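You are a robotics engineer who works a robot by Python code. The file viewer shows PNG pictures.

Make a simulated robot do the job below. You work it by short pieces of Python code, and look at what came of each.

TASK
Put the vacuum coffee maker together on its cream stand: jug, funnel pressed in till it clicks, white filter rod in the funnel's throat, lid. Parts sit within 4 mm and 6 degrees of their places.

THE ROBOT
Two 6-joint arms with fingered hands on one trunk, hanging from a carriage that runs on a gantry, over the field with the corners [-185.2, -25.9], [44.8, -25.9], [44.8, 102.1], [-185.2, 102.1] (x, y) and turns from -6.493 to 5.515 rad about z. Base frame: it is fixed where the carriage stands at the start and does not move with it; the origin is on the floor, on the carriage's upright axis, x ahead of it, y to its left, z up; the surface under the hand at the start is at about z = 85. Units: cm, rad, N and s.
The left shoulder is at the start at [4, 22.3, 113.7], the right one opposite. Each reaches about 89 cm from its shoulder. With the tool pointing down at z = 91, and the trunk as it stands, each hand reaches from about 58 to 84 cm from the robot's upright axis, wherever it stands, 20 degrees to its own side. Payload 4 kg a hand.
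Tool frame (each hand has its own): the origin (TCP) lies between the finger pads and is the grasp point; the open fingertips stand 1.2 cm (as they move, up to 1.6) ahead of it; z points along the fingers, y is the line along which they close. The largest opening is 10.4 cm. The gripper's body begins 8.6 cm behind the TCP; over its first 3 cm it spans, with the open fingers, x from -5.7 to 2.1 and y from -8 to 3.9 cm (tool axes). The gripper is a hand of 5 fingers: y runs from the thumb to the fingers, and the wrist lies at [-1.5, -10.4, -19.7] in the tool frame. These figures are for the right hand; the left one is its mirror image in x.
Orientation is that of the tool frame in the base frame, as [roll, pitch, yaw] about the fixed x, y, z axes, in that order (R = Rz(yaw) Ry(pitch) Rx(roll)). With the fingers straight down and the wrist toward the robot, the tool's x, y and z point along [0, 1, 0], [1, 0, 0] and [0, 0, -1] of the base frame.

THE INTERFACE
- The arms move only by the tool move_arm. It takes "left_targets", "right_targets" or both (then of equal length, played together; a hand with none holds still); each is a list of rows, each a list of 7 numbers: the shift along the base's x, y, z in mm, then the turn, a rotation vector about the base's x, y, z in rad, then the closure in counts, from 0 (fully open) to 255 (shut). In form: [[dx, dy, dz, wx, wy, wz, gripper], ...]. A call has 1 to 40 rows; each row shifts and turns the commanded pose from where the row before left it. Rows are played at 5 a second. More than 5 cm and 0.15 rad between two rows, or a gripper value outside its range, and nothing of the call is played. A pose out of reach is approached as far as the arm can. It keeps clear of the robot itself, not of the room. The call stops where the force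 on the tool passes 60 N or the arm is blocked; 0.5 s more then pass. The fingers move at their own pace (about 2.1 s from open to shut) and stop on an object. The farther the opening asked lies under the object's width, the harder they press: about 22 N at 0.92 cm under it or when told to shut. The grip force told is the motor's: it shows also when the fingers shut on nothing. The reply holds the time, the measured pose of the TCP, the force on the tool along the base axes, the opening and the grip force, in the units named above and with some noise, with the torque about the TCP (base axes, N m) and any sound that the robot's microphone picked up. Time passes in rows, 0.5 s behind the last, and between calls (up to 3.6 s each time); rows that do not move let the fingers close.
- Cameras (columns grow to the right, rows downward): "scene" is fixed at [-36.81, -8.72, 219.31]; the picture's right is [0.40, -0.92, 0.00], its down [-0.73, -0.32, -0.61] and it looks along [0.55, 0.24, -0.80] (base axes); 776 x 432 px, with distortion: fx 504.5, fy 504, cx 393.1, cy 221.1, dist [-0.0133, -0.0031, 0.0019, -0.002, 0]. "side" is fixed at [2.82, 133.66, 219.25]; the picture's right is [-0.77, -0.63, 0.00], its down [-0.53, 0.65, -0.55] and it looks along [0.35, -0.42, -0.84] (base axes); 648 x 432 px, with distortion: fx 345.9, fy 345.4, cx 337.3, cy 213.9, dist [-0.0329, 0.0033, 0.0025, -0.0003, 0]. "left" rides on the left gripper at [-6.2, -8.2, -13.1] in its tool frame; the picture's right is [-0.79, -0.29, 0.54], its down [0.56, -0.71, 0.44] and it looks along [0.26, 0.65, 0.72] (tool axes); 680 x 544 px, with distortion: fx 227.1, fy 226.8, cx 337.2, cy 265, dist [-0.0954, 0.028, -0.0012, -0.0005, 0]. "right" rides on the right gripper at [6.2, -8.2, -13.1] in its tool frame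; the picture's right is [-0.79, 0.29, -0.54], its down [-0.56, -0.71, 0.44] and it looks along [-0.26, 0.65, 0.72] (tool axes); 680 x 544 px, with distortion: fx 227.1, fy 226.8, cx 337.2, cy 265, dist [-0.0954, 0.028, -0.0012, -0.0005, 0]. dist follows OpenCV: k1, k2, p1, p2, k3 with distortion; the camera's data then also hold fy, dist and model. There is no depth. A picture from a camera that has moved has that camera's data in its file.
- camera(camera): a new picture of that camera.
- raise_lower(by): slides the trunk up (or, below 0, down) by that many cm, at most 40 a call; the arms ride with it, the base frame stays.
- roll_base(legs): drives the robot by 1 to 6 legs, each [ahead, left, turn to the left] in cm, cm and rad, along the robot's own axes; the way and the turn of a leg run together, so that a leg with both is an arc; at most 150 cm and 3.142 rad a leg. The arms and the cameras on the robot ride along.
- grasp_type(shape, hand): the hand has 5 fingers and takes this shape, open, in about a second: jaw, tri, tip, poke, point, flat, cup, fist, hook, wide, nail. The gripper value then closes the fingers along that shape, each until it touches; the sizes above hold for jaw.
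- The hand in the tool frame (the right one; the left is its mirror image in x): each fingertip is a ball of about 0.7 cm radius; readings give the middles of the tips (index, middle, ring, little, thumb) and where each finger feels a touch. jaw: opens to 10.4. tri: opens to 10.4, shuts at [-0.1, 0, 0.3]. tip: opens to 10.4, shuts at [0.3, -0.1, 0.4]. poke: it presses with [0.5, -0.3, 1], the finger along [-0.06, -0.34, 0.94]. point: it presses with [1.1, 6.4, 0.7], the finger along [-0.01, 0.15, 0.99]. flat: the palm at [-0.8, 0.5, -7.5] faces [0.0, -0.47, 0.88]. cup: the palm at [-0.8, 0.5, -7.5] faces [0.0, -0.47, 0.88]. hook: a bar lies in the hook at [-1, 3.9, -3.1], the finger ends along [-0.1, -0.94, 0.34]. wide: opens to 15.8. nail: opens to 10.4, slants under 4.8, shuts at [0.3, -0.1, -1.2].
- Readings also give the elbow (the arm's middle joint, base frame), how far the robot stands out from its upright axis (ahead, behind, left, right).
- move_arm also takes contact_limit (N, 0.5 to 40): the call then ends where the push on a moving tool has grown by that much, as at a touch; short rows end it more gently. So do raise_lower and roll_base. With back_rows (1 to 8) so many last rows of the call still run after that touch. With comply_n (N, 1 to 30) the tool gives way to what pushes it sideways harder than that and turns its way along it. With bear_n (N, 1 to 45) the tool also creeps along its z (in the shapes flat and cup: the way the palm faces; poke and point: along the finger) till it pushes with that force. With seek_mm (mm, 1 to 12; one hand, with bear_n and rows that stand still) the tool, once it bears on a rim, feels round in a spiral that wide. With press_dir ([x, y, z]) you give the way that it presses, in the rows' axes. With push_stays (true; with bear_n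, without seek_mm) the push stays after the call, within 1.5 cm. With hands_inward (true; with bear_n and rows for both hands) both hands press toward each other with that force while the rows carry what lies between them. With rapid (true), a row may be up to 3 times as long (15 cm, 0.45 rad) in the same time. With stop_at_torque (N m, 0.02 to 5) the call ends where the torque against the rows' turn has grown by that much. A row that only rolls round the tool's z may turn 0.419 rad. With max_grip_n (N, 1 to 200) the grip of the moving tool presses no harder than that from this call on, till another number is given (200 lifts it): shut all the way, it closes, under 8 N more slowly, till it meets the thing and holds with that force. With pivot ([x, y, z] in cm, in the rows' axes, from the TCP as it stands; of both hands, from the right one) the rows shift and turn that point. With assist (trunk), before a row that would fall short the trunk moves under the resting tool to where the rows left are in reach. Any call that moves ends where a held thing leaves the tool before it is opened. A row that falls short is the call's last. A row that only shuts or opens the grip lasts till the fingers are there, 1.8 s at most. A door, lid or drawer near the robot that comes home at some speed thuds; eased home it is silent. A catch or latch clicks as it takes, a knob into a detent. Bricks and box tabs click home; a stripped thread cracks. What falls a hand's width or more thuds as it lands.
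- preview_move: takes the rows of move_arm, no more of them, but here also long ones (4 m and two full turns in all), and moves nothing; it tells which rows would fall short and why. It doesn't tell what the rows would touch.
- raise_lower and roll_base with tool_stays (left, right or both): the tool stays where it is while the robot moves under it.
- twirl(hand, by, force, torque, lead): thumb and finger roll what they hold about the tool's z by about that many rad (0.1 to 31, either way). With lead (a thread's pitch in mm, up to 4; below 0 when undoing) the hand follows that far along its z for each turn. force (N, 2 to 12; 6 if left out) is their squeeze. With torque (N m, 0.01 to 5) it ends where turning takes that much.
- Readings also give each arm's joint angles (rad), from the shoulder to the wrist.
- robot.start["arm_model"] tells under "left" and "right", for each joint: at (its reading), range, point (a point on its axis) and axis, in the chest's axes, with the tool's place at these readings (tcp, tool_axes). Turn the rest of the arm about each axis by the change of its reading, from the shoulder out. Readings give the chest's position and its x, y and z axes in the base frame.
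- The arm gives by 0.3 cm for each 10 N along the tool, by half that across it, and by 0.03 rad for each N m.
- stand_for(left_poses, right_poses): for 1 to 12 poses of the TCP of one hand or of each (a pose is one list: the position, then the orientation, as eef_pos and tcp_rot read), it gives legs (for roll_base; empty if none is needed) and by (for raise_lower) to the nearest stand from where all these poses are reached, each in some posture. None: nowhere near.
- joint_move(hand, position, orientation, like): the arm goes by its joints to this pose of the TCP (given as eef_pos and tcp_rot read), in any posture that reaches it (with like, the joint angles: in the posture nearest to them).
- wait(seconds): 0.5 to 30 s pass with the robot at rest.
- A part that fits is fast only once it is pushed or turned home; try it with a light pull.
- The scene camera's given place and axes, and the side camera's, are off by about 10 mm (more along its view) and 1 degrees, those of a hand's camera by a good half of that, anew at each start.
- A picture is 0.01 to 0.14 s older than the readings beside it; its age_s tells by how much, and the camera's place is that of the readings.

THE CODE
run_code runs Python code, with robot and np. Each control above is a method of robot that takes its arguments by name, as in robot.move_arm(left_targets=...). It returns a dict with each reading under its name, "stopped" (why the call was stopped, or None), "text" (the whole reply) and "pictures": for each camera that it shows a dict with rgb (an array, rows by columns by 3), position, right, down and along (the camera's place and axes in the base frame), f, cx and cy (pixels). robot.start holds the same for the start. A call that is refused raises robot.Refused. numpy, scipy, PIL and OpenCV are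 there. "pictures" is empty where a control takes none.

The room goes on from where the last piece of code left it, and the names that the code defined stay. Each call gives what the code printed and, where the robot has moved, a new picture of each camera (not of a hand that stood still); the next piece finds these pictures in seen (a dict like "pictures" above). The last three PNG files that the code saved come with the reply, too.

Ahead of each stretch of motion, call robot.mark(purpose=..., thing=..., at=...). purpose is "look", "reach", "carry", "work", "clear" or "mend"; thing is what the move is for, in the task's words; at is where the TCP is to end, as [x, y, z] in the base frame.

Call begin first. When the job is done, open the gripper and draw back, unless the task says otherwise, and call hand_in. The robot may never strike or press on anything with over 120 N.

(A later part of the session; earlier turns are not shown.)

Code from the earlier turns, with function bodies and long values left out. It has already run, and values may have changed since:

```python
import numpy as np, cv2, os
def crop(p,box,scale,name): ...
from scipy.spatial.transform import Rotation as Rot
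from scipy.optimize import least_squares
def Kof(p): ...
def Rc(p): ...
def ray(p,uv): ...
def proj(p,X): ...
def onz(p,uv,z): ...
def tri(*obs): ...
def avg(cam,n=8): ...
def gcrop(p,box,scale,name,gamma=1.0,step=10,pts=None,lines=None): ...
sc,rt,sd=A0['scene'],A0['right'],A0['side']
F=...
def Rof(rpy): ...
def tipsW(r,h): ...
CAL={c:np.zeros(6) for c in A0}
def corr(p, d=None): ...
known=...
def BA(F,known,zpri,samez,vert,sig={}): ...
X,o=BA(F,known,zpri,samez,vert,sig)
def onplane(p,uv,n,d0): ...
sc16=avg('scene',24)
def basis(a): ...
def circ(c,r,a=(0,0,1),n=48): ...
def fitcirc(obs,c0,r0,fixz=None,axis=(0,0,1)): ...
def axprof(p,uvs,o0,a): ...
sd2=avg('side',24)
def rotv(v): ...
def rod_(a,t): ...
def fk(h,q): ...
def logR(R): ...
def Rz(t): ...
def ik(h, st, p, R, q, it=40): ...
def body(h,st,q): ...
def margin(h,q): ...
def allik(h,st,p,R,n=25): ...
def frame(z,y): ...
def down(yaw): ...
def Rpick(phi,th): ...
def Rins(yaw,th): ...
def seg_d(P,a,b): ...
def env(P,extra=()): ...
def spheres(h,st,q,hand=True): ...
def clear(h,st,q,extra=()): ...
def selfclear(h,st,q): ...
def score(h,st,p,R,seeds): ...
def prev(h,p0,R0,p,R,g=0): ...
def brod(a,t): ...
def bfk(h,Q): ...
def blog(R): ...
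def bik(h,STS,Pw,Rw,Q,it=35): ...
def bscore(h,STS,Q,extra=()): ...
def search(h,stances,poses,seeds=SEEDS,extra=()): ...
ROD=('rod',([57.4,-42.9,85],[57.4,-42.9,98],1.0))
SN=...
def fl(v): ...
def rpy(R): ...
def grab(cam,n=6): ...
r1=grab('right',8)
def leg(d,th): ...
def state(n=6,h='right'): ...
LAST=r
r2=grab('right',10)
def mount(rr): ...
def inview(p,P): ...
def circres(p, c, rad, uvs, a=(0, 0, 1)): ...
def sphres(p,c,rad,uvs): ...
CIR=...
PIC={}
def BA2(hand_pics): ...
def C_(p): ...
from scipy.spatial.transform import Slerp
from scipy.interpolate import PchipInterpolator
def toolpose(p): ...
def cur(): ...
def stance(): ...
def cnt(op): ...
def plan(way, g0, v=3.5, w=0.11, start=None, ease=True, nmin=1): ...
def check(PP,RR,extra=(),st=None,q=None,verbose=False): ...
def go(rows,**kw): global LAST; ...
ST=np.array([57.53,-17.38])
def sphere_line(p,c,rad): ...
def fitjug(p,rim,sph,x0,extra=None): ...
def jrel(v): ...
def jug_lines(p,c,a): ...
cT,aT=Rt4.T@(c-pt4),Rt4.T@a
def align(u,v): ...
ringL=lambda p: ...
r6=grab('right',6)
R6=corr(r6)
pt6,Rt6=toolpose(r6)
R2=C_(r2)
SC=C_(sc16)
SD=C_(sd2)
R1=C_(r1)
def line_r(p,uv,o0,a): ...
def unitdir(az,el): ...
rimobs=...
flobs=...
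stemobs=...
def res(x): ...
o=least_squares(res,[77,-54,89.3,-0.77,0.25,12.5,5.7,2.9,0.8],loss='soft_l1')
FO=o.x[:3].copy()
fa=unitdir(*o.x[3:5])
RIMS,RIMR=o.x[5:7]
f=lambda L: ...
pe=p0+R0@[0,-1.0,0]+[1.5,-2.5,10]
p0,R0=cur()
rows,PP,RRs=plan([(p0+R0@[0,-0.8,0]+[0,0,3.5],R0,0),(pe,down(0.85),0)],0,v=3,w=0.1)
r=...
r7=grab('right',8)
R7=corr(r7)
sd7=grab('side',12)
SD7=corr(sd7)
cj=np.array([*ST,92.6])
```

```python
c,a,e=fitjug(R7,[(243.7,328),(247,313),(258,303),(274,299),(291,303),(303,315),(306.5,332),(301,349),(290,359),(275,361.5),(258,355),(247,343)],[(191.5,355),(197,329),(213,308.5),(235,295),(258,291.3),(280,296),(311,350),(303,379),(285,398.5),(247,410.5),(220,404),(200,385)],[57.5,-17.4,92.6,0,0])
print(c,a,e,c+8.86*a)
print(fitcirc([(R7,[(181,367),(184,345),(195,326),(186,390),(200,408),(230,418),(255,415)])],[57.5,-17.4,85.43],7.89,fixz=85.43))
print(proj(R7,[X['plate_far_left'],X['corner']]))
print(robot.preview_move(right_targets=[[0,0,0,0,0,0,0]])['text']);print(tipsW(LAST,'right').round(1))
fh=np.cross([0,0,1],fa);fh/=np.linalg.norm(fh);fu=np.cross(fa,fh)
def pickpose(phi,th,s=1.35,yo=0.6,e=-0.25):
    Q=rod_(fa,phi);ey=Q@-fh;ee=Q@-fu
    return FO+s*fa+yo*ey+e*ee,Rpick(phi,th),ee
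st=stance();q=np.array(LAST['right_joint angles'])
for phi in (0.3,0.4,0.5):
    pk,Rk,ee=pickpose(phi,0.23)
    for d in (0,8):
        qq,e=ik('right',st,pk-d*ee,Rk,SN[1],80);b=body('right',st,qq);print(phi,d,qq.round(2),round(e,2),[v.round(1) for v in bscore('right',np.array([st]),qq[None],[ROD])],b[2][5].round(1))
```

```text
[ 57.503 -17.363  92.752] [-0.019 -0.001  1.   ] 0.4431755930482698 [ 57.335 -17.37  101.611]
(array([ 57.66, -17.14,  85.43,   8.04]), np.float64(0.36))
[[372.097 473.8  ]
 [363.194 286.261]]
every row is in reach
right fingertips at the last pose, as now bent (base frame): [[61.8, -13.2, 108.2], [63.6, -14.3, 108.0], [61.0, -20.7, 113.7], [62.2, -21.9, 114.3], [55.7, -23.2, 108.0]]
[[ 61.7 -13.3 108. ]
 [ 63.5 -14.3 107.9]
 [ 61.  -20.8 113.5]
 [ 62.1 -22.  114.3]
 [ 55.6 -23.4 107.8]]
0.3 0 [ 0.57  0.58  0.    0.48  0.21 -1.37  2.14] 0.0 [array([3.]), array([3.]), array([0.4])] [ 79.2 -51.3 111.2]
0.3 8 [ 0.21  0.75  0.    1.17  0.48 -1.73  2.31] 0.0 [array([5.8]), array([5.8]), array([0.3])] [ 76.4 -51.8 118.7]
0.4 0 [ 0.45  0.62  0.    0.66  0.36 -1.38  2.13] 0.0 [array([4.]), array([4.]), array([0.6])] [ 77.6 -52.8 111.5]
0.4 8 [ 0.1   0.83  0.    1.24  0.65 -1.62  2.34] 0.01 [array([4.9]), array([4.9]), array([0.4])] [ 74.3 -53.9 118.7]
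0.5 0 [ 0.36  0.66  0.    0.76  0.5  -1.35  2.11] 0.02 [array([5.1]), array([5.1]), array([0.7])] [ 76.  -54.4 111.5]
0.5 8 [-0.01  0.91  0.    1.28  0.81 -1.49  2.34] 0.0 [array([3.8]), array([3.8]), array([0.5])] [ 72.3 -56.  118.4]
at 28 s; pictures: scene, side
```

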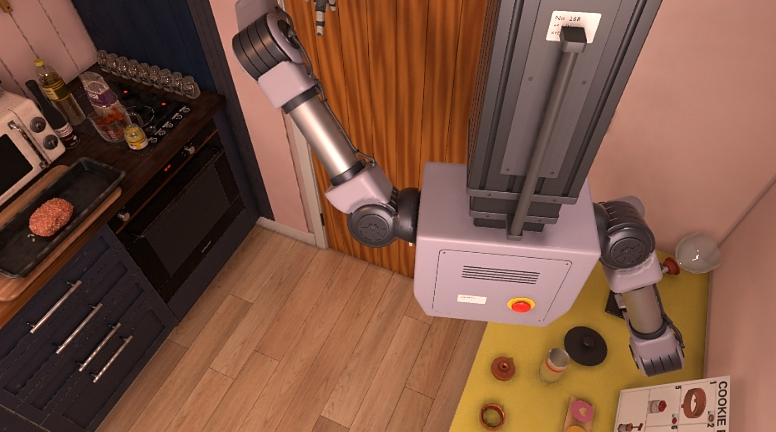

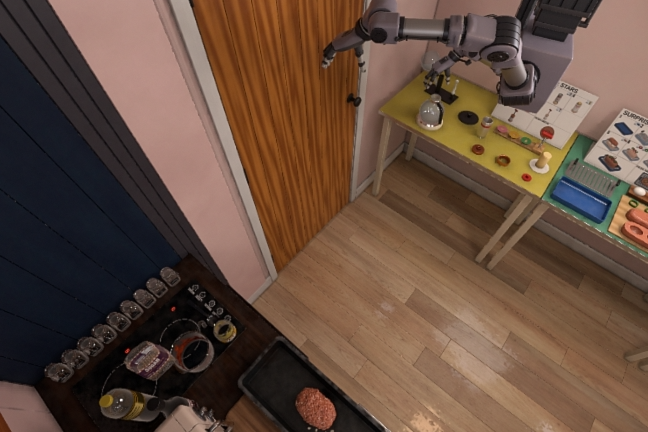

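```python
PHI,TH=0.42,0.23
pk,Rk,ee=pickpose(PHI,TH)
qA=np.array(LAST['right_joint angles']);st=stance()
qA,_=ik('right',st,*cur(),qA)
qB,e=ik('right',st,pk-7*ee,Rk,SN[1],80)
def jpath(qs,st,g0,g1,v=3.6,w=0.135,gfrom=0.3):
    qs=np.array(qs);u=np.r_[0,np.cumsum(np.linalg.norm(np.diff(qs,axis=0),axis=1))];tt=np.linspace(0,u[-1],200);Q=PchipInterpolator(u,qs)(tt)
    B=[body('right',st,q) for q in Q];P=np.array([b[0] for b in B]);Rs=Rot.from_matrix([b[1] for b in B])
    d=np.maximum(np.linalg.norm(np.diff(P,axis=0),axis=1)/v,(Rs[1:]*Rs[:-1].inv()).magnitude()/w);cs=np.r_[0,np.cumsum(d)]
    n=int(np.ceil(cs[-1]+2.2));vel=np.ones(n);vel[[0,-1]]=0.35;vel[[1,-2]]=0.7;s=np.r_[0,np.cumsum(vel)];s*=cs[-1]/s[-1]
    PP=np.array([np.interp(s,cs,P[:,i]) for i in range(3)]).T;RR=Slerp(cs,Rs)(np.clip(s,0,cs[-1]))
    G=g0+(g1-g0)*np.clip((np.linspace(0,1,n+1)-gfrom)/(0.9-gfrom),0,1)
    rows=[[*fl((PP[i+1]-PP[i])*10),*fl((RR[i+1]*RR[i].inv()).as_rotvec()),float(round(G[i+1]))] for i in range(n)]
    return rows,PP,RR.as_matrix()
HP=np.array([[1.1,5.8,0.3],[-1,5.9,0.4],[0,-6,0.2],[-5,1.5,-3],[-5,3,-7],[1.3,6,-4],[0,0,0]])
def tipclear(PP,RR,obs):
    P=(PP[:,None]+np.einsum('nij,kj->nki',RR,HP)).reshape(-1,3);D=env(P,obs);return {k:round(float(v.min()-1),1) for k,v in D.items() if v.min()<12}
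JUGO=('jug',([*ST,92.7],[*ST,95.5],6.8))
FUNO=('bowl',(FO+7*fa,FO+10*fa,6.2))
qM=(qA+qB)/2
rows,PP,RRs=jpath([qA,qB],st,0,cnt(7.8))
Qs=check(PP,RRs,[ROD,JUGO,FUNO],verbose=True);print(tipclear(PP,RRs,[ROD,JUGO,FUNO]))
print(robot.preview_move(right_targets=rows)['text'])
```

```text
n 27 ikerr 0.01 env 4.0 @ 16 jmargin 0.01 @ 0 min|q5| 1.38 maxdq 0.1 end [ 0.12  0.81  0.    1.2   0.64 -1.59  2.31]
   [ 59.2 -18.5 108.2] [-0.37  0.51  0.    2.51  0.68 -1.38 -0.14] 9.5
   [ 59.4 -18.9 107.8] [-0.36  0.51  0.    2.49  0.68 -1.39 -0.11] 9.4
   [ 60.  -19.5 106.9] [-0.34  0.52  0.    2.45  0.68 -1.39 -0.03] 9.4
   [ 60.8 -20.5 105.7] [-0.32  0.54  0.    2.39  0.67 -1.4   0.07] 9.2
   [ 61.6 -21.5 104.7] [-0.3   0.55  0.    2.34  0.67 -1.41  0.17] 9.1
   [ 62.4 -22.6 103.7] [-0.28  0.56  0.    2.28  0.67 -1.42  0.28] 9.0
   [ 63.3 -23.7 102.7] [-0.26  0.57  0.    2.23  0.67 -1.43  0.38] 9.0
   [ 64.1 -24.8 101.9] [-0.24  0.59  0.    2.17  0.67 -1.43  0.48] 8.9
   [ 65. -26. 101.] [-0.22  0.6   0.    2.12  0.67 -1.44  0.58] 8.8
   [ 65.9 -27.2 100.3] [-0.2   0.61  0.    2.07  0.67 -1.45  0.68] 8.8
   [ 66.8 -28.5  99.6] [-0.18  0.62  0.    2.01  0.66 -1.46  0.78] 8.8
   [ 67.6 -29.9  99. ] [-0.16  0.64  0.    1.96  0.66 -1.47  0.88] 8.0
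   [ 68.5 -31.3  98.4] [-0.15  0.65  0.    1.91  0.66 -1.48  0.98] 6.7
   [ 69.3 -32.8  97.8] [-0.13  0.66  0.    1.86  0.66 -1.48  1.08] 5.5
   [ 70.1 -34.3  97.4] [-0.11  0.67  0.    1.8   0.66 -1.49  1.17] 4.7
   [ 70.9 -35.9  96.9] [-0.09  0.68  0.    1.75  0.66 -1.5   1.27] 4.1
   [ 71.6 -37.6  96.5] [-0.07  0.7   0.    1.7   0.66 -1.51  1.37] 4.0
   [ 72.3 -39.3  96.2] [-0.05  0.71  0.    1.65  0.65 -1.52  1.46] 4.1
   [ 72.9 -41.   95.9] [-0.03  0.72  0.    1.6   0.65 -1.52  1.56] 4.5
   [ 73.4 -42.9  95.7] [-0.01  0.73  0.    1.55  0.65 -1.53  1.65] 5.2
   [ 73.9 -44.7  95.5] [ 0.01  0.74  0.    1.5   0.65 -1.54  1.75] 6.0
   [ 74.2 -46.6  95.4] [ 0.02  0.76  0.    1.45  0.65 -1.55  1.84] 6.8
   [ 74.5 -48.5  95.3] [ 0.04  0.77  0.    1.4   0.65 -1.56  1.94] 6.6
   [ 74.6 -50.5  95.3] [ 0.06  0.78  0.    1.35  0.65 -1.56  2.03] 6.4
   [ 74.6 -52.4  95.3] [ 0.08  0.79  0.    1.3   0.64 -1.57  2.12] 6.5
   [ 74.6 -54.4  95.4] [ 0.1   0.8   0.    1.25  0.64 -1.58  2.21] 6.4
   [ 74.4 -55.8  95.5] [ 0.11  0.81  0.    1.22  0.64 -1.58  2.28] 5.4
   [ 74.4 -56.5  95.5] [ 0.12  0.81  0.    1.2   0.64 -1.59  2.31] 4.8
{'wally': 3.3, 'table': 6.1, 'tube': -0.2, 'rod': 9.6, 'jug': 3.0, 'bowl': 1.3}
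every row is in reach
right fingertips at the last pose, as now bent (base frame): [[72.0, -61.0, 93.1], [70.3, -59.7, 92.9], [71.5, -55.9, 100.9], [70.2, -54.9, 101.7], [78.0, -52.1, 97.8]]
at 28 s; pictures: scene, side
```

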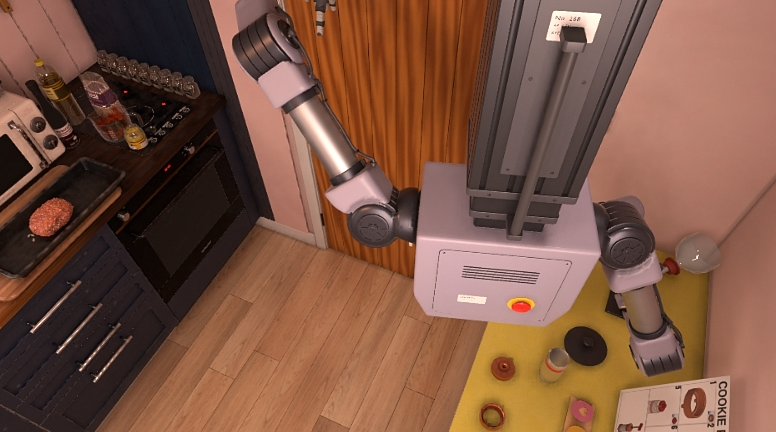

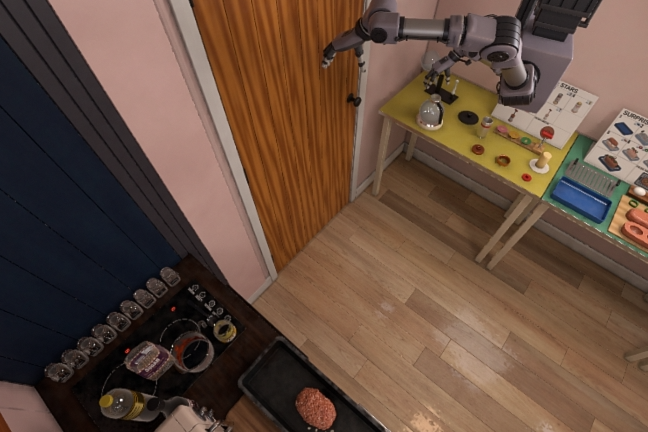

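```python
mids=[]
for t,dz in [(0.35,[0.5,0,5.5]),(0.7,[0,0,7])]:
    qm=qA+(qB-qA)*t;b=body('right',st,qm);qm,e=ik('right',st,b[0]+dz,b[1],qm);mids.append(qm)
rows,PP,RRs=jpath([qA,*mids,qB],st,0,cnt(7.8))
Qs=check(PP,RRs,[ROD,JUGO,FUNO]);tc=tipclear(PP,RRs,[ROD,JUGO,FUNO]);print(tc)
pv=robot.preview_move(right_targets=rows)['text'];print(pv)
if 'every row is in reach' in pv and min(tc.values())>1:
    robot.mark(purpose='reach',thing='funnel',at=fl(pk))
    r=go(rows);print(pk-7*ee,rpy(Rk))
    r8=grab('right',8);R8=corr(r8)
    PROF=[(-13,0.84),(-2.4,0.84),(-2.4,1.5),(-1.8,2.15),(-0.5,2.35),(-0.5,2.92),(0,2.95),(0,1.3),(1.5,1.3),(2,1.6),(2.65,2.65),(3.15,3.65),(4,4.6),(5.2,5.25),(7.5,6.05),(10,6.1),(12.1,5.9)]
    def fun_lines(p,O,a,sel=((0,2.95),(12.1,5.9),(-13,0.84))):
        L=[proj(p,circ(O+s_*a,r_,a)) for s_,r_ in sel]
        n=np.cross(a,O-p['position']);n/=np.linalg.norm(n)
        for sg in (1,-1): L.append(proj(p,[O+s_*a+sg*r_*n for s_,r_ in PROF[:9]]))
        return L
    gcrop(R8,(130,230,480,544),3.5,'a.png',0.6,step=10,lines=fun_lines(R8,FO,fa))
```

```text
n 27 ikerr 0.02 env 4.8 @ 27 jmargin 0.01 @ 0 min|q5| 1.38 maxdq 0.13 end [ 0.12  0.81  0.    1.2   0.64 -1.59  2.31]
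{'wally': 3.3, 'table': 6.8, 'tube': 4.7, 'jug': 4.9, 'bowl': 1.8}
every row is in reach
right fingertips at the last pose, as now bent (base frame): [[72.0, -61.0, 93.0], [70.3, -59.7, 92.9], [71.4, -55.9, 100.9], [70.2, -54.9, 101.7], [78.0, -52.1, 97.8]]
t: 34.3
right_eef_pos: [74.41, -56.24, 95.66]
right_tcp_rot: [-2.723, 0.005, -0.697]
right_wrist_force: [-0.1, -0.5, 0.1]
right_ft_torque: [0.0, -0.02, -0.01]
right_opening: 8.16
right_grip_force: 0.1
right_fingertips: [[1.0, 4.55, 0.5], [-1.0, 4.63, 0.42], [-2.62, -0.6, -5.44], [-4.17, -0.96, -6.23], [-0.02, -4.74, 0.29]]
right_joint angles: [0.113, 0.82, 0.0, 1.203, 0.658, -1.59, 2.313]
right joints allow a turn about the tool's z of: [0.698, -1.92]
chest position: [20.14, -4.62, 146.21]
[ 74.367 -56.461  95.504] [-2.7315126946070265, -0.0007783772956662105, -0.6952793520557747]
at 34 s; pictures: scene, right, side, a.png
```

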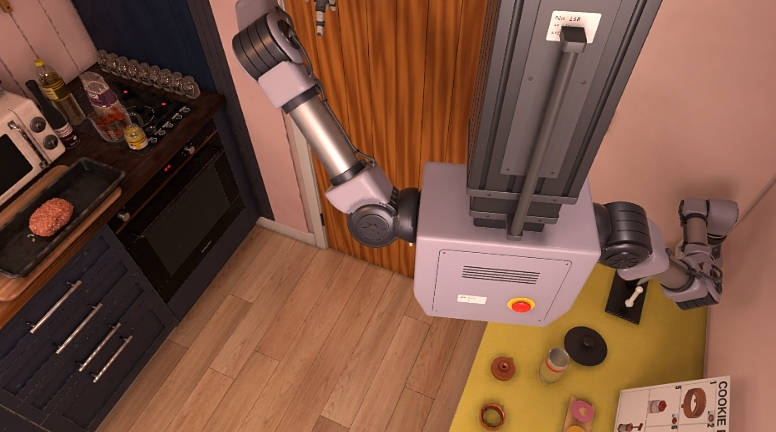

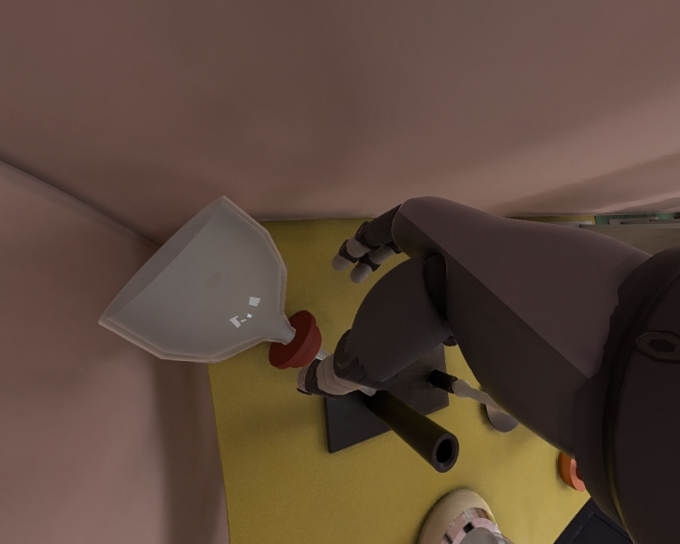

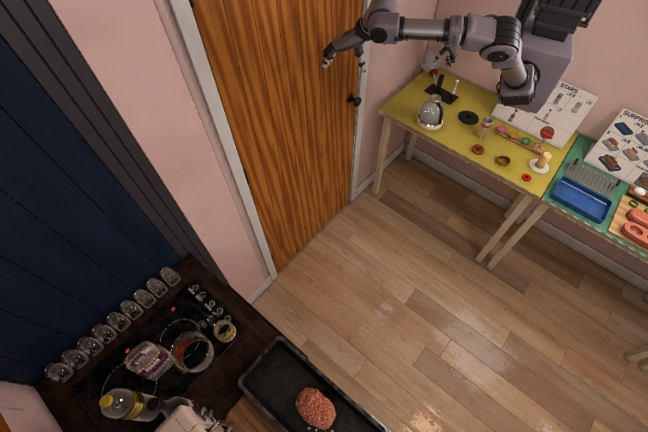

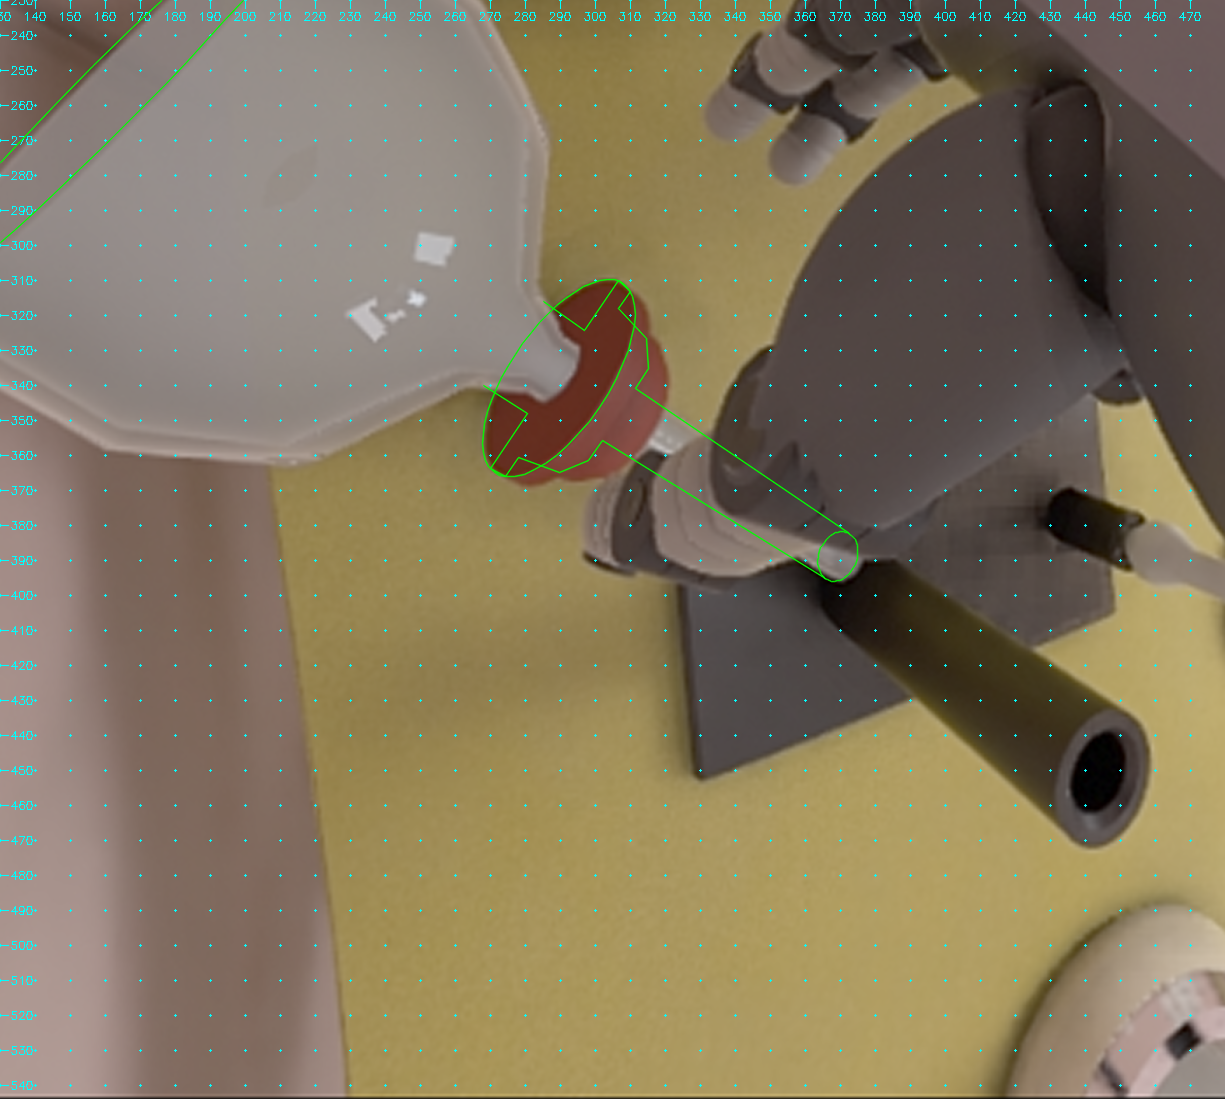

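```python
gcrop(R8,(250,245,380,400),7.5,'a.png',0.55,step=5,pts=proj(R8,tipsW(LAST,'right')))
gcrop(R8,(90,185,300,375),5.5,'b.png',0.6,step=10,lines=fun_lines(R8,FO,fa)[1:2])
gcrop(R8,(315,355,510,480),6,'c.png',0.5,step=5,pts=proj(R8,[X[n] for n in ['plate_far_left','plate_near_left','tube_top','rod_ball','rod_top']]))
```

```text
at 34 s; pictures: a.png, b.png, c.png
```

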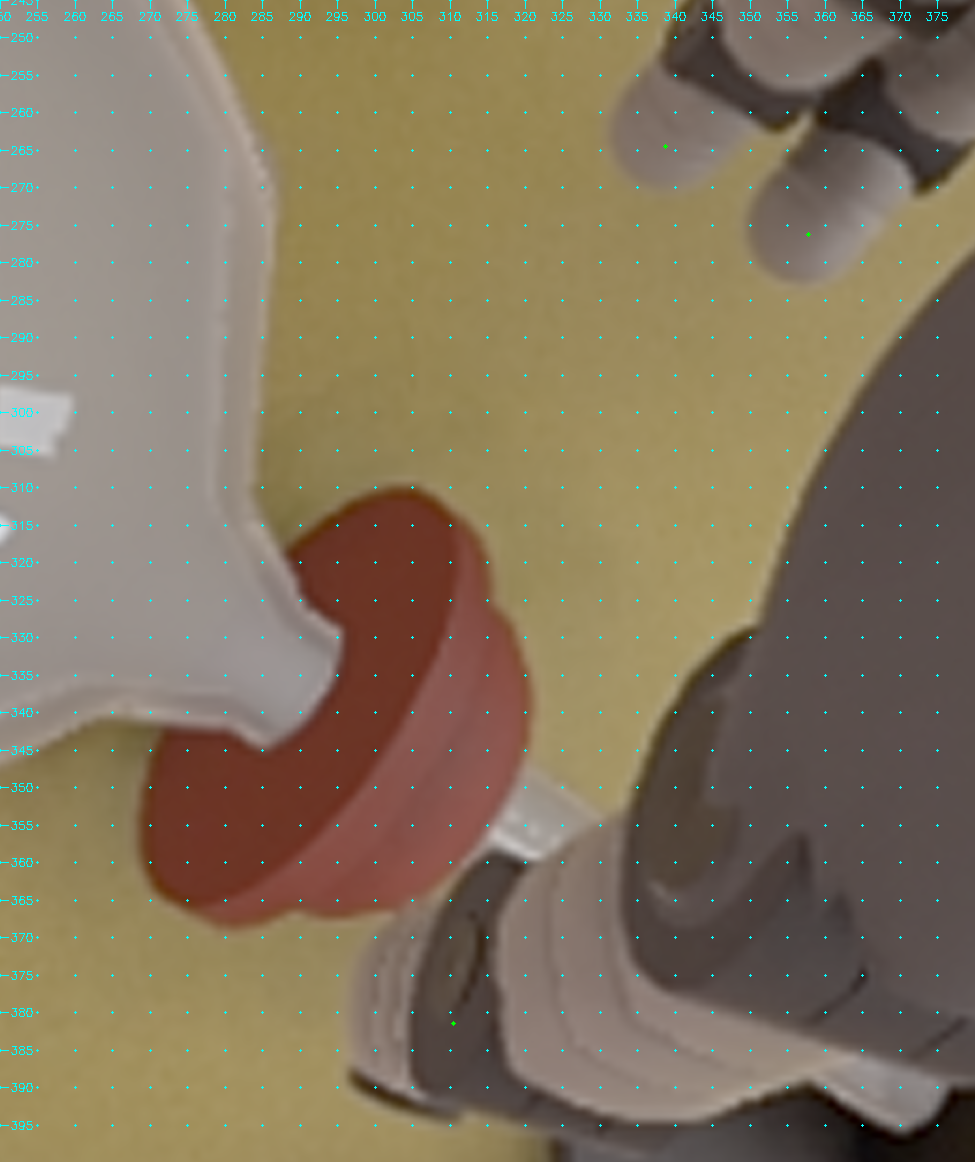

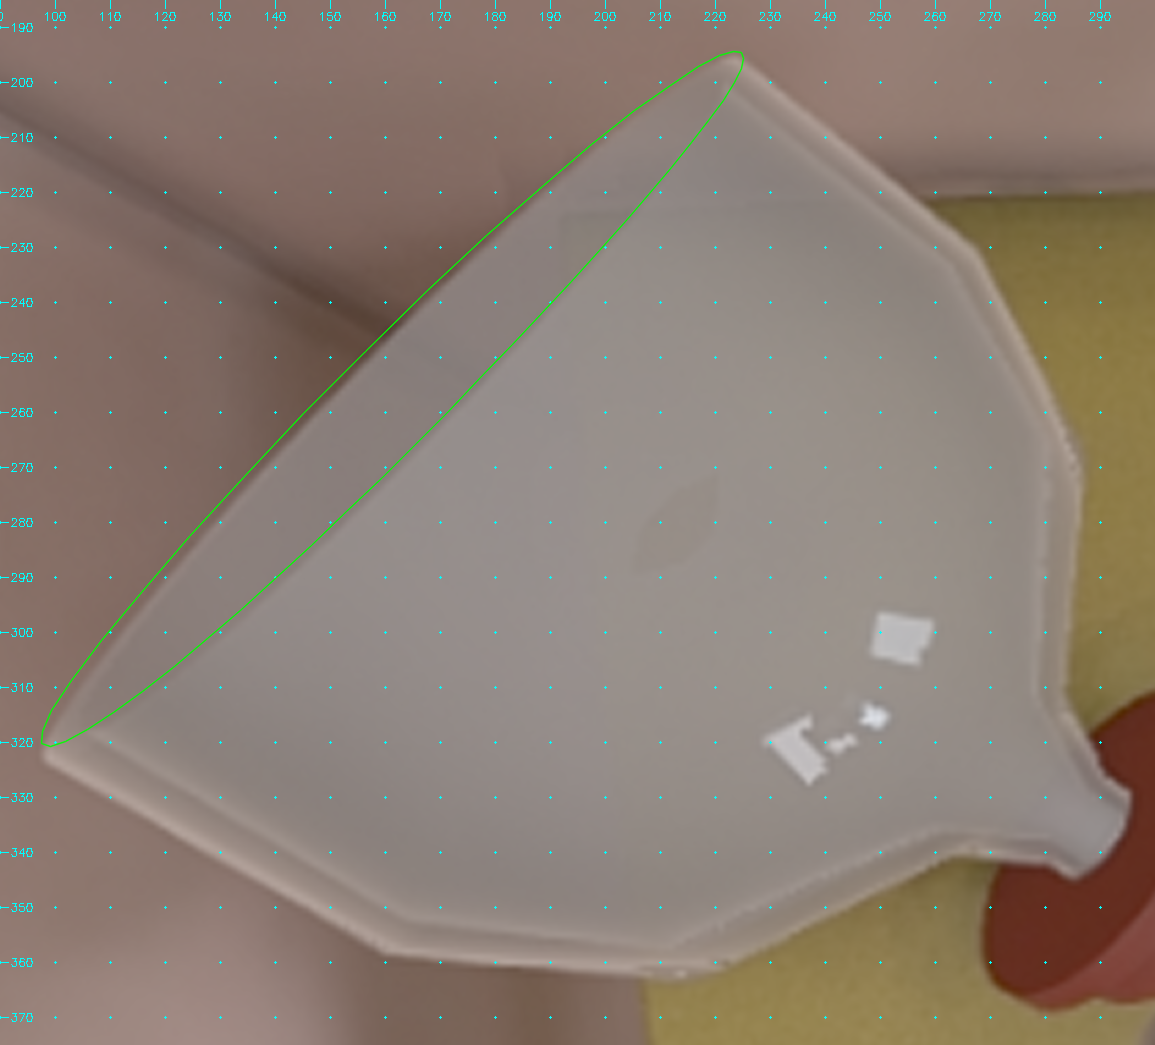

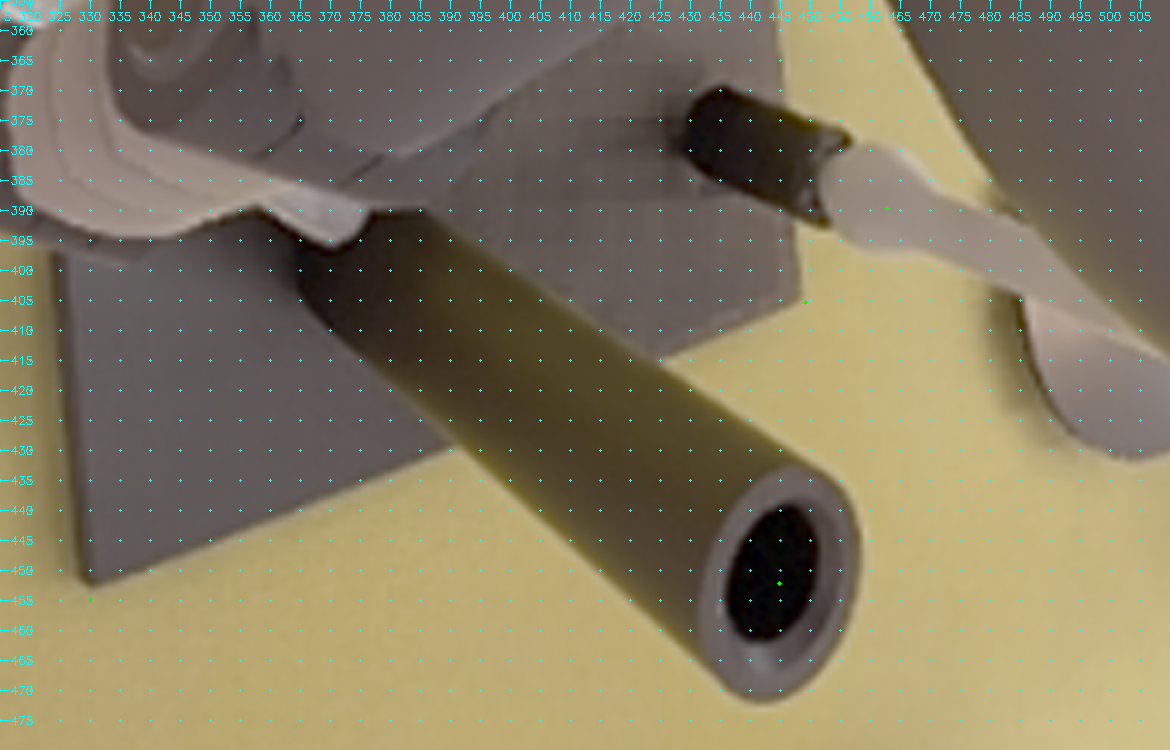

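```python
F['plate_far_left']+=[(r7,(371.3,473.3)),(r8,(330.3,452.7))];F['corner']+=[(r7,(363.3,285.7))]
F['plate_near_left']+=[(r8,(448.7,404.7))];F['tube_top']+=[(r8,(445,452.5))];F['rod_ball']+=[(r8,(461.5,388))]
pt8,Rt8=toolpose(r8)
known+=[(r8,(338.8,262.7),pt8+Rt8@[1.0,4.6,0.45],1.2),(r8,(357.3,275.2),pt8+Rt8@[-1.0,4.66,0.45],1.2)]
o=BA2([rt,r1,r2,r7,r8]);print(np.sqrt(np.mean(o.fun**2)))
for c in CAL: print(c,CAL[c][:3],np.degrees(CAL[c][3:]))
for p in (rt,r1,r2,r7,r8): print(PIC[id(p)])
for n in ['rod_top','rod_ball','tube_top','lid_knob','corner','plate_far_left']: print(n,X[n].round(2))
for n in CIR: print(n,CIR[n]['x'])
R2=C_(r2);SC=C_(sc16);SD=C_(sd2);R1=C_(r1);R8=C_(r8)
rimobs=[(R2,rimobs[0][1]),(SC,rimobs[1][1]),(R8,[(200,209.7),(170,236.5),(140,267),(110,301.5),(224.5,195.5),(97.7,321.5)])]
flobs=[(R2,flobs[0][1]),(SC,flobs[1][1]),(R8,[(288.5,318.3),(295,312.7),(303,309.8),(309.5,313),(311.3,320),(308.7,333),(301,347),(291,360),(279,366.5),(271,364.5),(268.3,356),(271.3,343)])]
stemobs=[(R2,stemobs[0][1]),(SC,stemobs[1][1]),(R8,[(321,347.3),(329,353),(316.5,357),(360,391),(367,395)])]
def res(x):
    o0=x[:3];a=unitdir(x[3],x[4]);r=[]
    for p,u in rimobs: r+=list(circres(p,o0+x[5]*a,x[6],u,a))
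    for p,u in flobs: r+=list(circres(p,o0,x[7],u,a)*(1.5 if p is R8 else 0.7))
    for p,u in stemobs:
        for uv in u: r.append((abs(line_r(p,uv,o0,a))-x[8])*(3 if p is SC else 6))
    r.append(line_r(SD,(433.8,74.5),o0,a)*1.5);r.append(line_r(SD,(435.7,82),o0,a)*1.5);r.append(line_r(SD,(430.6,60.5),o0,a)*1.5)
    r.append(line_r(R1,(362,292.3),o0,a)*4)
    return np.array(r)
o=least_squares(res,[*FO,-0.78,0.21,12.1,5.9,2.95,0.84],loss='soft_l1');print(o.x,np.sqrt(np.mean(o.fun**2)))
FO=o.x[:3].copy();fa=unitdir(*o.x[3:5]);RIMS,RIMR=o.x[5:7];FLR=o.x[7]
print('upper',f(axprof(R8,[(224.5,195.5),(267.5,230.5),(286.8,271),(283.7,312),(291,326),(295,329),(315,322),(319.5,333)],FO,fa)))
print('lower',f(axprof(R8,[(97.7,322.5),(160,358.3),(215,363),(265,341),(281,342.5),(285,344.7),(283,368.7),(297,367.3),(371,396)],FO,fa)))
```

```text
0.9999549537083993
scene [ 0.204 -0.783  0.265] [0.923 0.049 0.061]
right [ 0.382 -0.091  0.302] [-0.05  -0.289  0.484]
side [0.031 0.023 0.23 ] [ 0.009  0.726 -0.673]
left [0.089 0.253 0.25 ] [-0.341  0.172  0.215]
[ 0.03  -0.01  -0.025  0.001  0.001 -0.   ]
[-0.038  0.002  0.031  0.    -0.    -0.   ]
[ 0.01  -0.02   0.016 -0.    -0.     0.001]
[ 0.004  0.017 -0.009 -0.    -0.    -0.   ]
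[ 0.003  0.006 -0.008 -0.    -0.    -0.   ]
rod_top [ 57.03 -42.75  98.01]
rod_ball [ 57.07 -42.77  90.22]
tube_top [ 67.03 -43.28  96.67]
lid_knob [ 41.37 -34.46  88.02]
corner [84.92 -6.99 84.88]
plate_far_left [ 73.67 -38.75  85.48]
mouth [ 76.583 -26.702  98.909   2.88 ]
jug [ 76.583 -26.702  90.029   6.774]
ring_in [ 57.495 -17.387  87.833   5.339]
ring_out [ 57.502 -17.351  87.831   6.36 ]
base [ 57.486 -17.375  85.345   7.895]
lid [ 41.193 -34.39   85.919   5.972]
[ 76.845 -53.919  88.977  -0.783   0.213  12.1     5.891   2.949   0.815] 0.9217288732665595
upper [(12.1, 5.88), (8.0, 6.09), (4.3, 4.57), (1.9, 1.51), (0.5, 0.86), (-0.1, 0.84), (-1.3, 2.49), (-2.6, 1.89)]
lower [(12.1, 5.92), (8.0, 6.15), (4.6, 4.85), (1.8, 1.5), (0.4, 0.87), (-0.1, 0.85), (-1.1, 2.73), (-2.4, 2.01), (-13.8, 0.69)]
at 34 s; pictures: none, as the robot has not moved
```

```python
PROF=[(-13.3,0.82),(-2.5,0.82),(-2.5,1.5),(-2.0,2.15),(-0.6,2.35),(-0.6,2.92),(0,2.95),(0,0.85),(0.45,0.86),(1.85,1.5),(4.45,4.7),(8,6.12),(12.1,5.9)]
fh=np.cross([0,0,1],fa);fh/=np.linalg.norm(fh);fu=np.cross(fa,fh)
pk,Rk,ee=pickpose(PHI,TH,s=1.3,yo=0.7,e=-0.2)
p0=(cur()[0]+pt8)/2
rows,PP,RRs=plan([(pk-4*ee,Rk,cnt(7.8)),(pk,Rk,cnt(7.8))],cnt(7.8),v=1.2,start=(p0,Rt8));check(PP,RRs,[ROD])
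r=go(rows,contact_limit=4);print(pk)
r9=grab('right',6);R9=corr(r9);pt9,Rt9=toolpose(r9)
print('funnel in tool',Rt9.T@(FO-pt9),Rt9.T@fa)
gcrop(R9,(230,230,430,420),5.5,'a.png',0.55,step=10,lines=fun_lines(R9,FO,fa),pts=proj(R9,tipsW(LAST,'right')))
```

```text
n 8 ikerr 0.02 env 4.3 @ 8 jmargin 0.42 @ 0 min|q5| 1.37 maxdq 0.09 end [ 0.42  0.63  0.    0.69  0.39 -1.37  2.12]
t: 37.6
right_eef_pos: [77.31, -55.3, 88.95]
right_tcp_rot: [-2.739, -0.004, -0.686]
right_wrist_force: [-0.1, 0.5, -0.8]
right_ft_torque: [0.02, 0.0, 0.0]
right_opening: 8.16
right_grip_force: 0.0
right_fingertips: [[1.0, 4.55, 0.5], [-1.0, 4.63, 0.42], [-2.62, -0.6, -5.44], [-4.17, -0.96, -6.23], [-0.02, -4.74, 0.29]]
right_joint angles: [0.422, 0.627, 0.0, 0.686, 0.379, -1.368, 2.121]
right joints allow a turn about the tool's z of: [0.0, -1.745]
chest position: [20.13, -4.62, 146.21]
[ 77.253 -55.342  89.151]
funnel in tool [-1.248 -0.833  0.372] [ 0.974  0.005 -0.226]
at 38 s; pictures: scene, right, side, a.png
```

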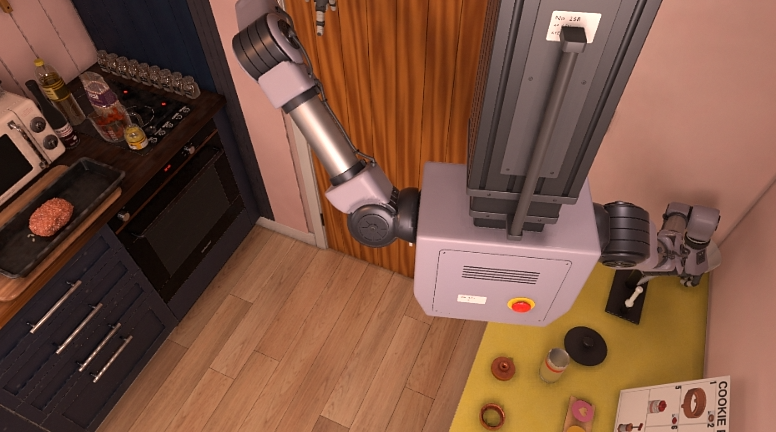

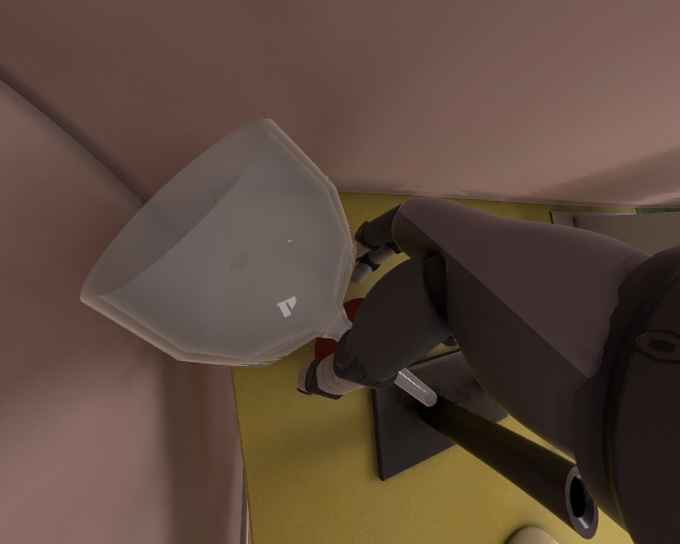

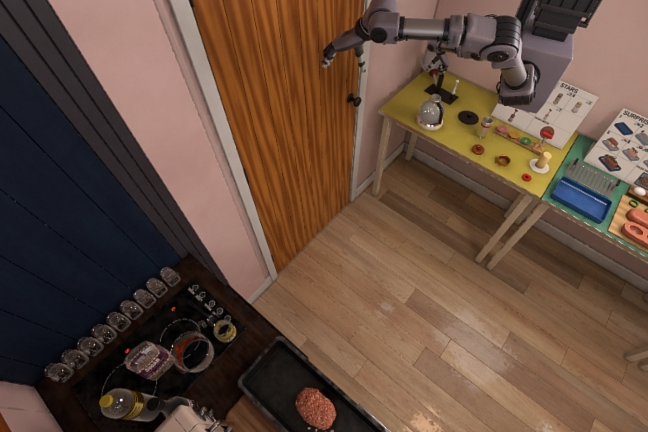

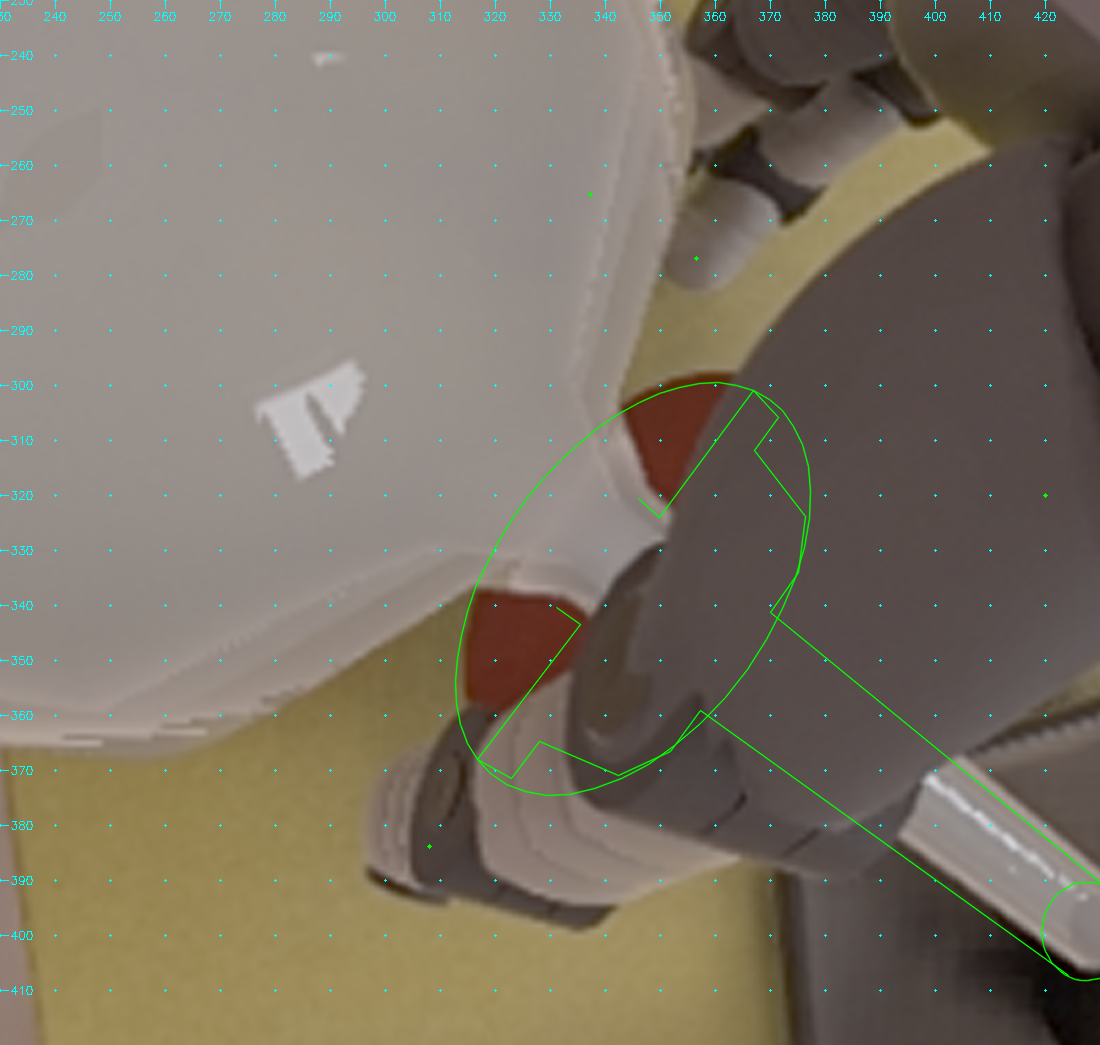

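```python
r=go([[0,0,0,0,0,0,255]]*4)
r9b=grab('right',6);R9b=corr(r9b)
gcrop(R9b,(60,100,470,430),2.9,'a.png',0.55,step=20,lines=fun_lines(R9b,FO,fa),pts=proj(R9b,tipsW(LAST,'right')))
pt9,Rt9=toolpose(r9b);OT,AT=Rt9.T@(FO-pt9),Rt9.T@fa
def frel(v,OT,AT):
    w=np.array(v)-OT;h=w@AT;return round(float(h),2),round(float(np.linalg.norm(w-h*AT)),2)
print([frel(v,OT,AT) for v in LAST['right_fingertips']])
```

```text
t: 41.9
right_eef_pos: [77.31, -55.34, 88.96]
right_tcp_rot: [-2.739, -0.004, -0.686]
right_wrist_force: [0.2, 0.2, 0.4]
right_mean force: [-0.02, -0.04, 0.02]
right_ft_torque: [0.01, 0.0, -0.01]
right_opening: 2.42
right_grip_force: 15.7
right_fingertips: [[0.57, 0.71, 0.41], [-0.98, 2.46, 0.36], [-2.75, -0.57, -6.44], [-4.17, -1.0, -6.88], [0.04, -2.27, 0.21]]
right_touch: [[0.76, 0.51, -0.04], [-1.03, 1.87, 0.3], -, -, [0.17, -1.85, -0.01]]
right_joint angles: [0.424, 0.627, 0.0, 0.684, 0.377, -1.368, 2.121]
right joints allow a turn about the tool's z of: [0.0, -1.745]
chest position: [20.12, -4.61, 146.21]
[(1.79, 1.61), (0.3, 3.31), (0.09, 7.0), (-1.19, 7.74), (1.3, 1.43)]
at 42 s; pictures: scene, right, side, a.png
```

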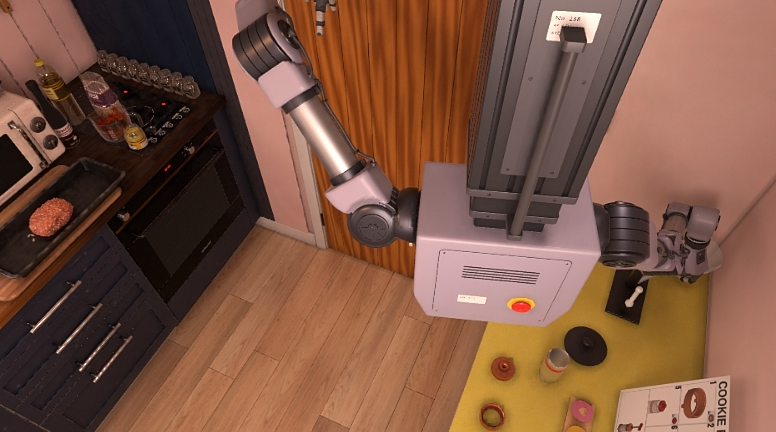

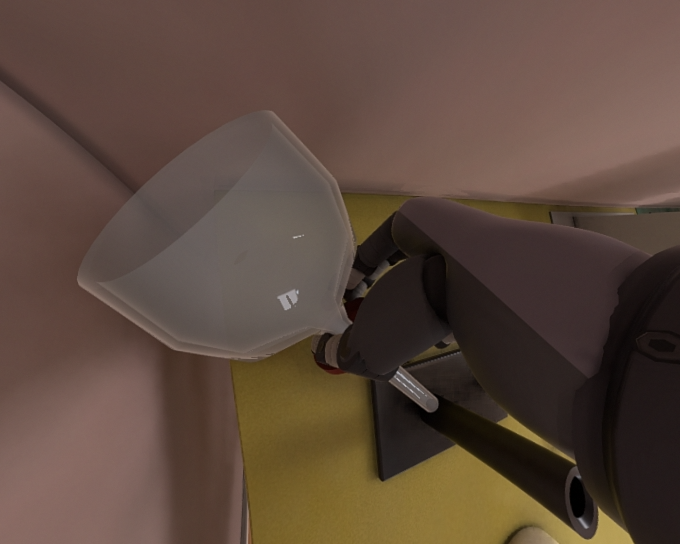

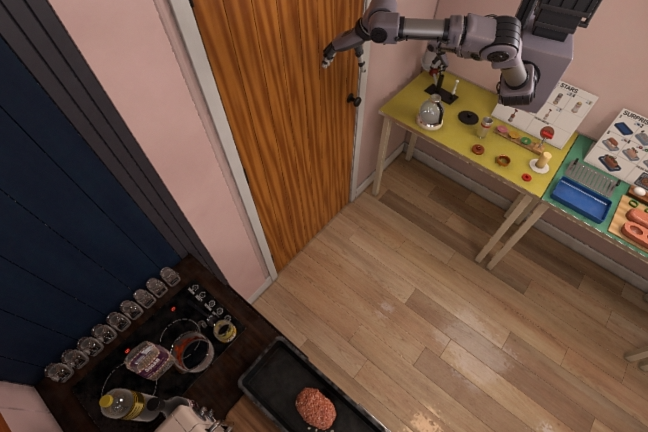

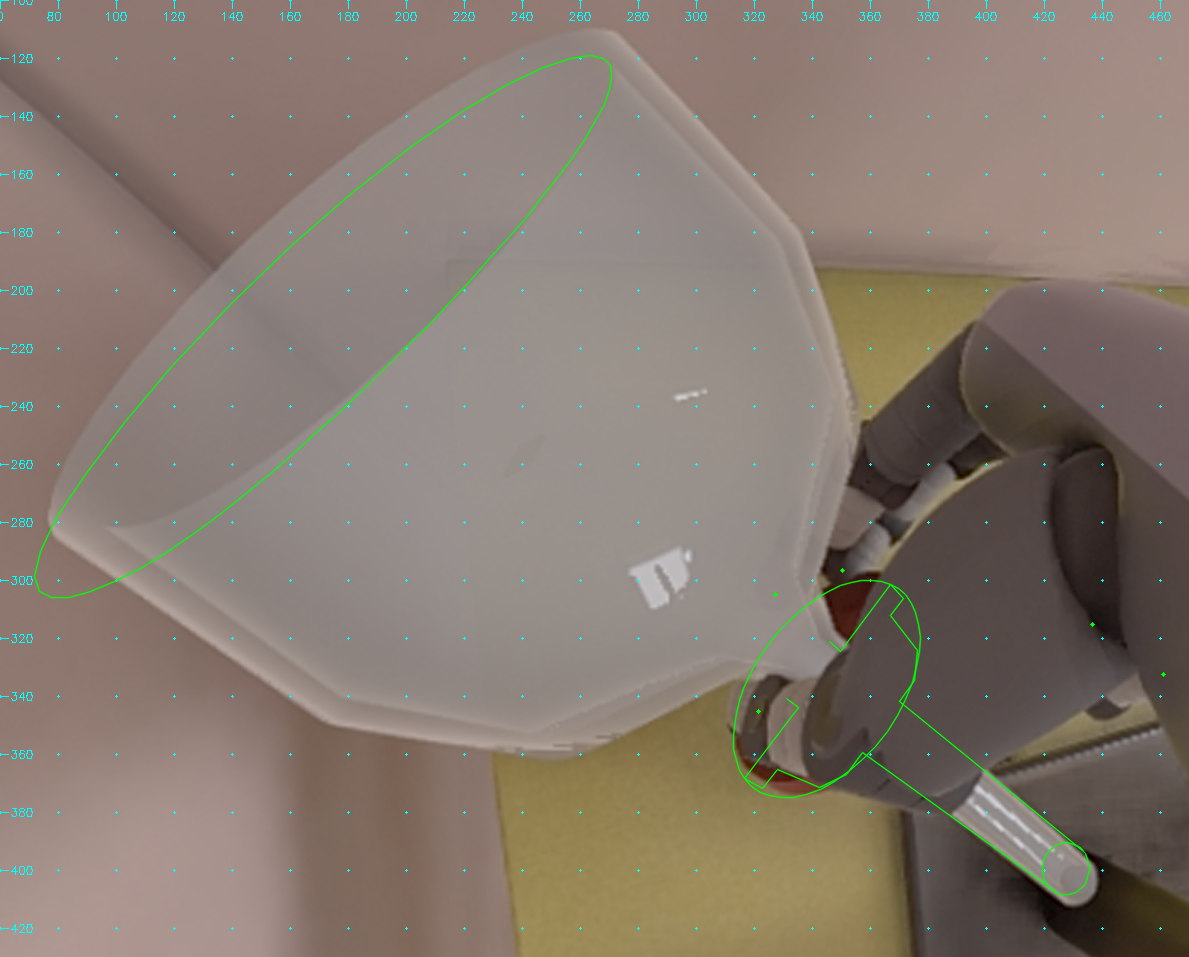

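```python
robot.mark(purpose='carry',thing='funnel',at=[57.5,-17.4,103.5])
r=go([[0,0,0,0,0,0,255],[-1,0,3,0,0,0,255],[-2,0.5,6,0,0,0,255],[-2,1,8,0,0,0,255],[-2,1,8,0,0,0,255],[0,0,0,0,0,0,255],[0,0,0,0,0,0,255]])
r10=grab('right',6);R10=corr(r10);pt10,Rt10=toolpose(r10)
gcrop(R10,(60,90,470,430),2.9,'a.png',0.55,step=20,lines=fun_lines(R10,pt10+Rt10@OT,Rt10@AT),pts=proj(R10,tipsW(LAST,'right')))
```

```text
t: 43.6
right_eef_pos: [76.4, -55.24, 91.64]
right_tcp_rot: [-2.739, -0.004, -0.686]
right_wrist_force: [0.1, -1.4, -2.7]
right_mean force: [0.23, -0.59, -2.61]
right_ft_torque: [-0.03, 0.01, 0.03]
right_opening: 2.21
right_grip_force: 22.5
right_fingertips: [[0.57, 0.71, 0.41], [-0.98, 2.46, 0.36], [-2.7, -0.39, -6.62], [-4.36, -0.69, -7.13], [0.02, -2.15, 0.25]]
right_touch: [[0.8, 0.5, -0.11], [-0.99, 1.84, 0.26], -, -, [0.15, -1.87, -0.16]]
right_joint angles: [0.295, 0.679, 0.0, 0.932, 0.457, -1.494, 2.199]
right joints allow a turn about the tool's z of: [0.349, -1.745]
chest position: [20.12, -4.62, 146.21]
at 44 s; pictures: scene, right, side, a.png
```

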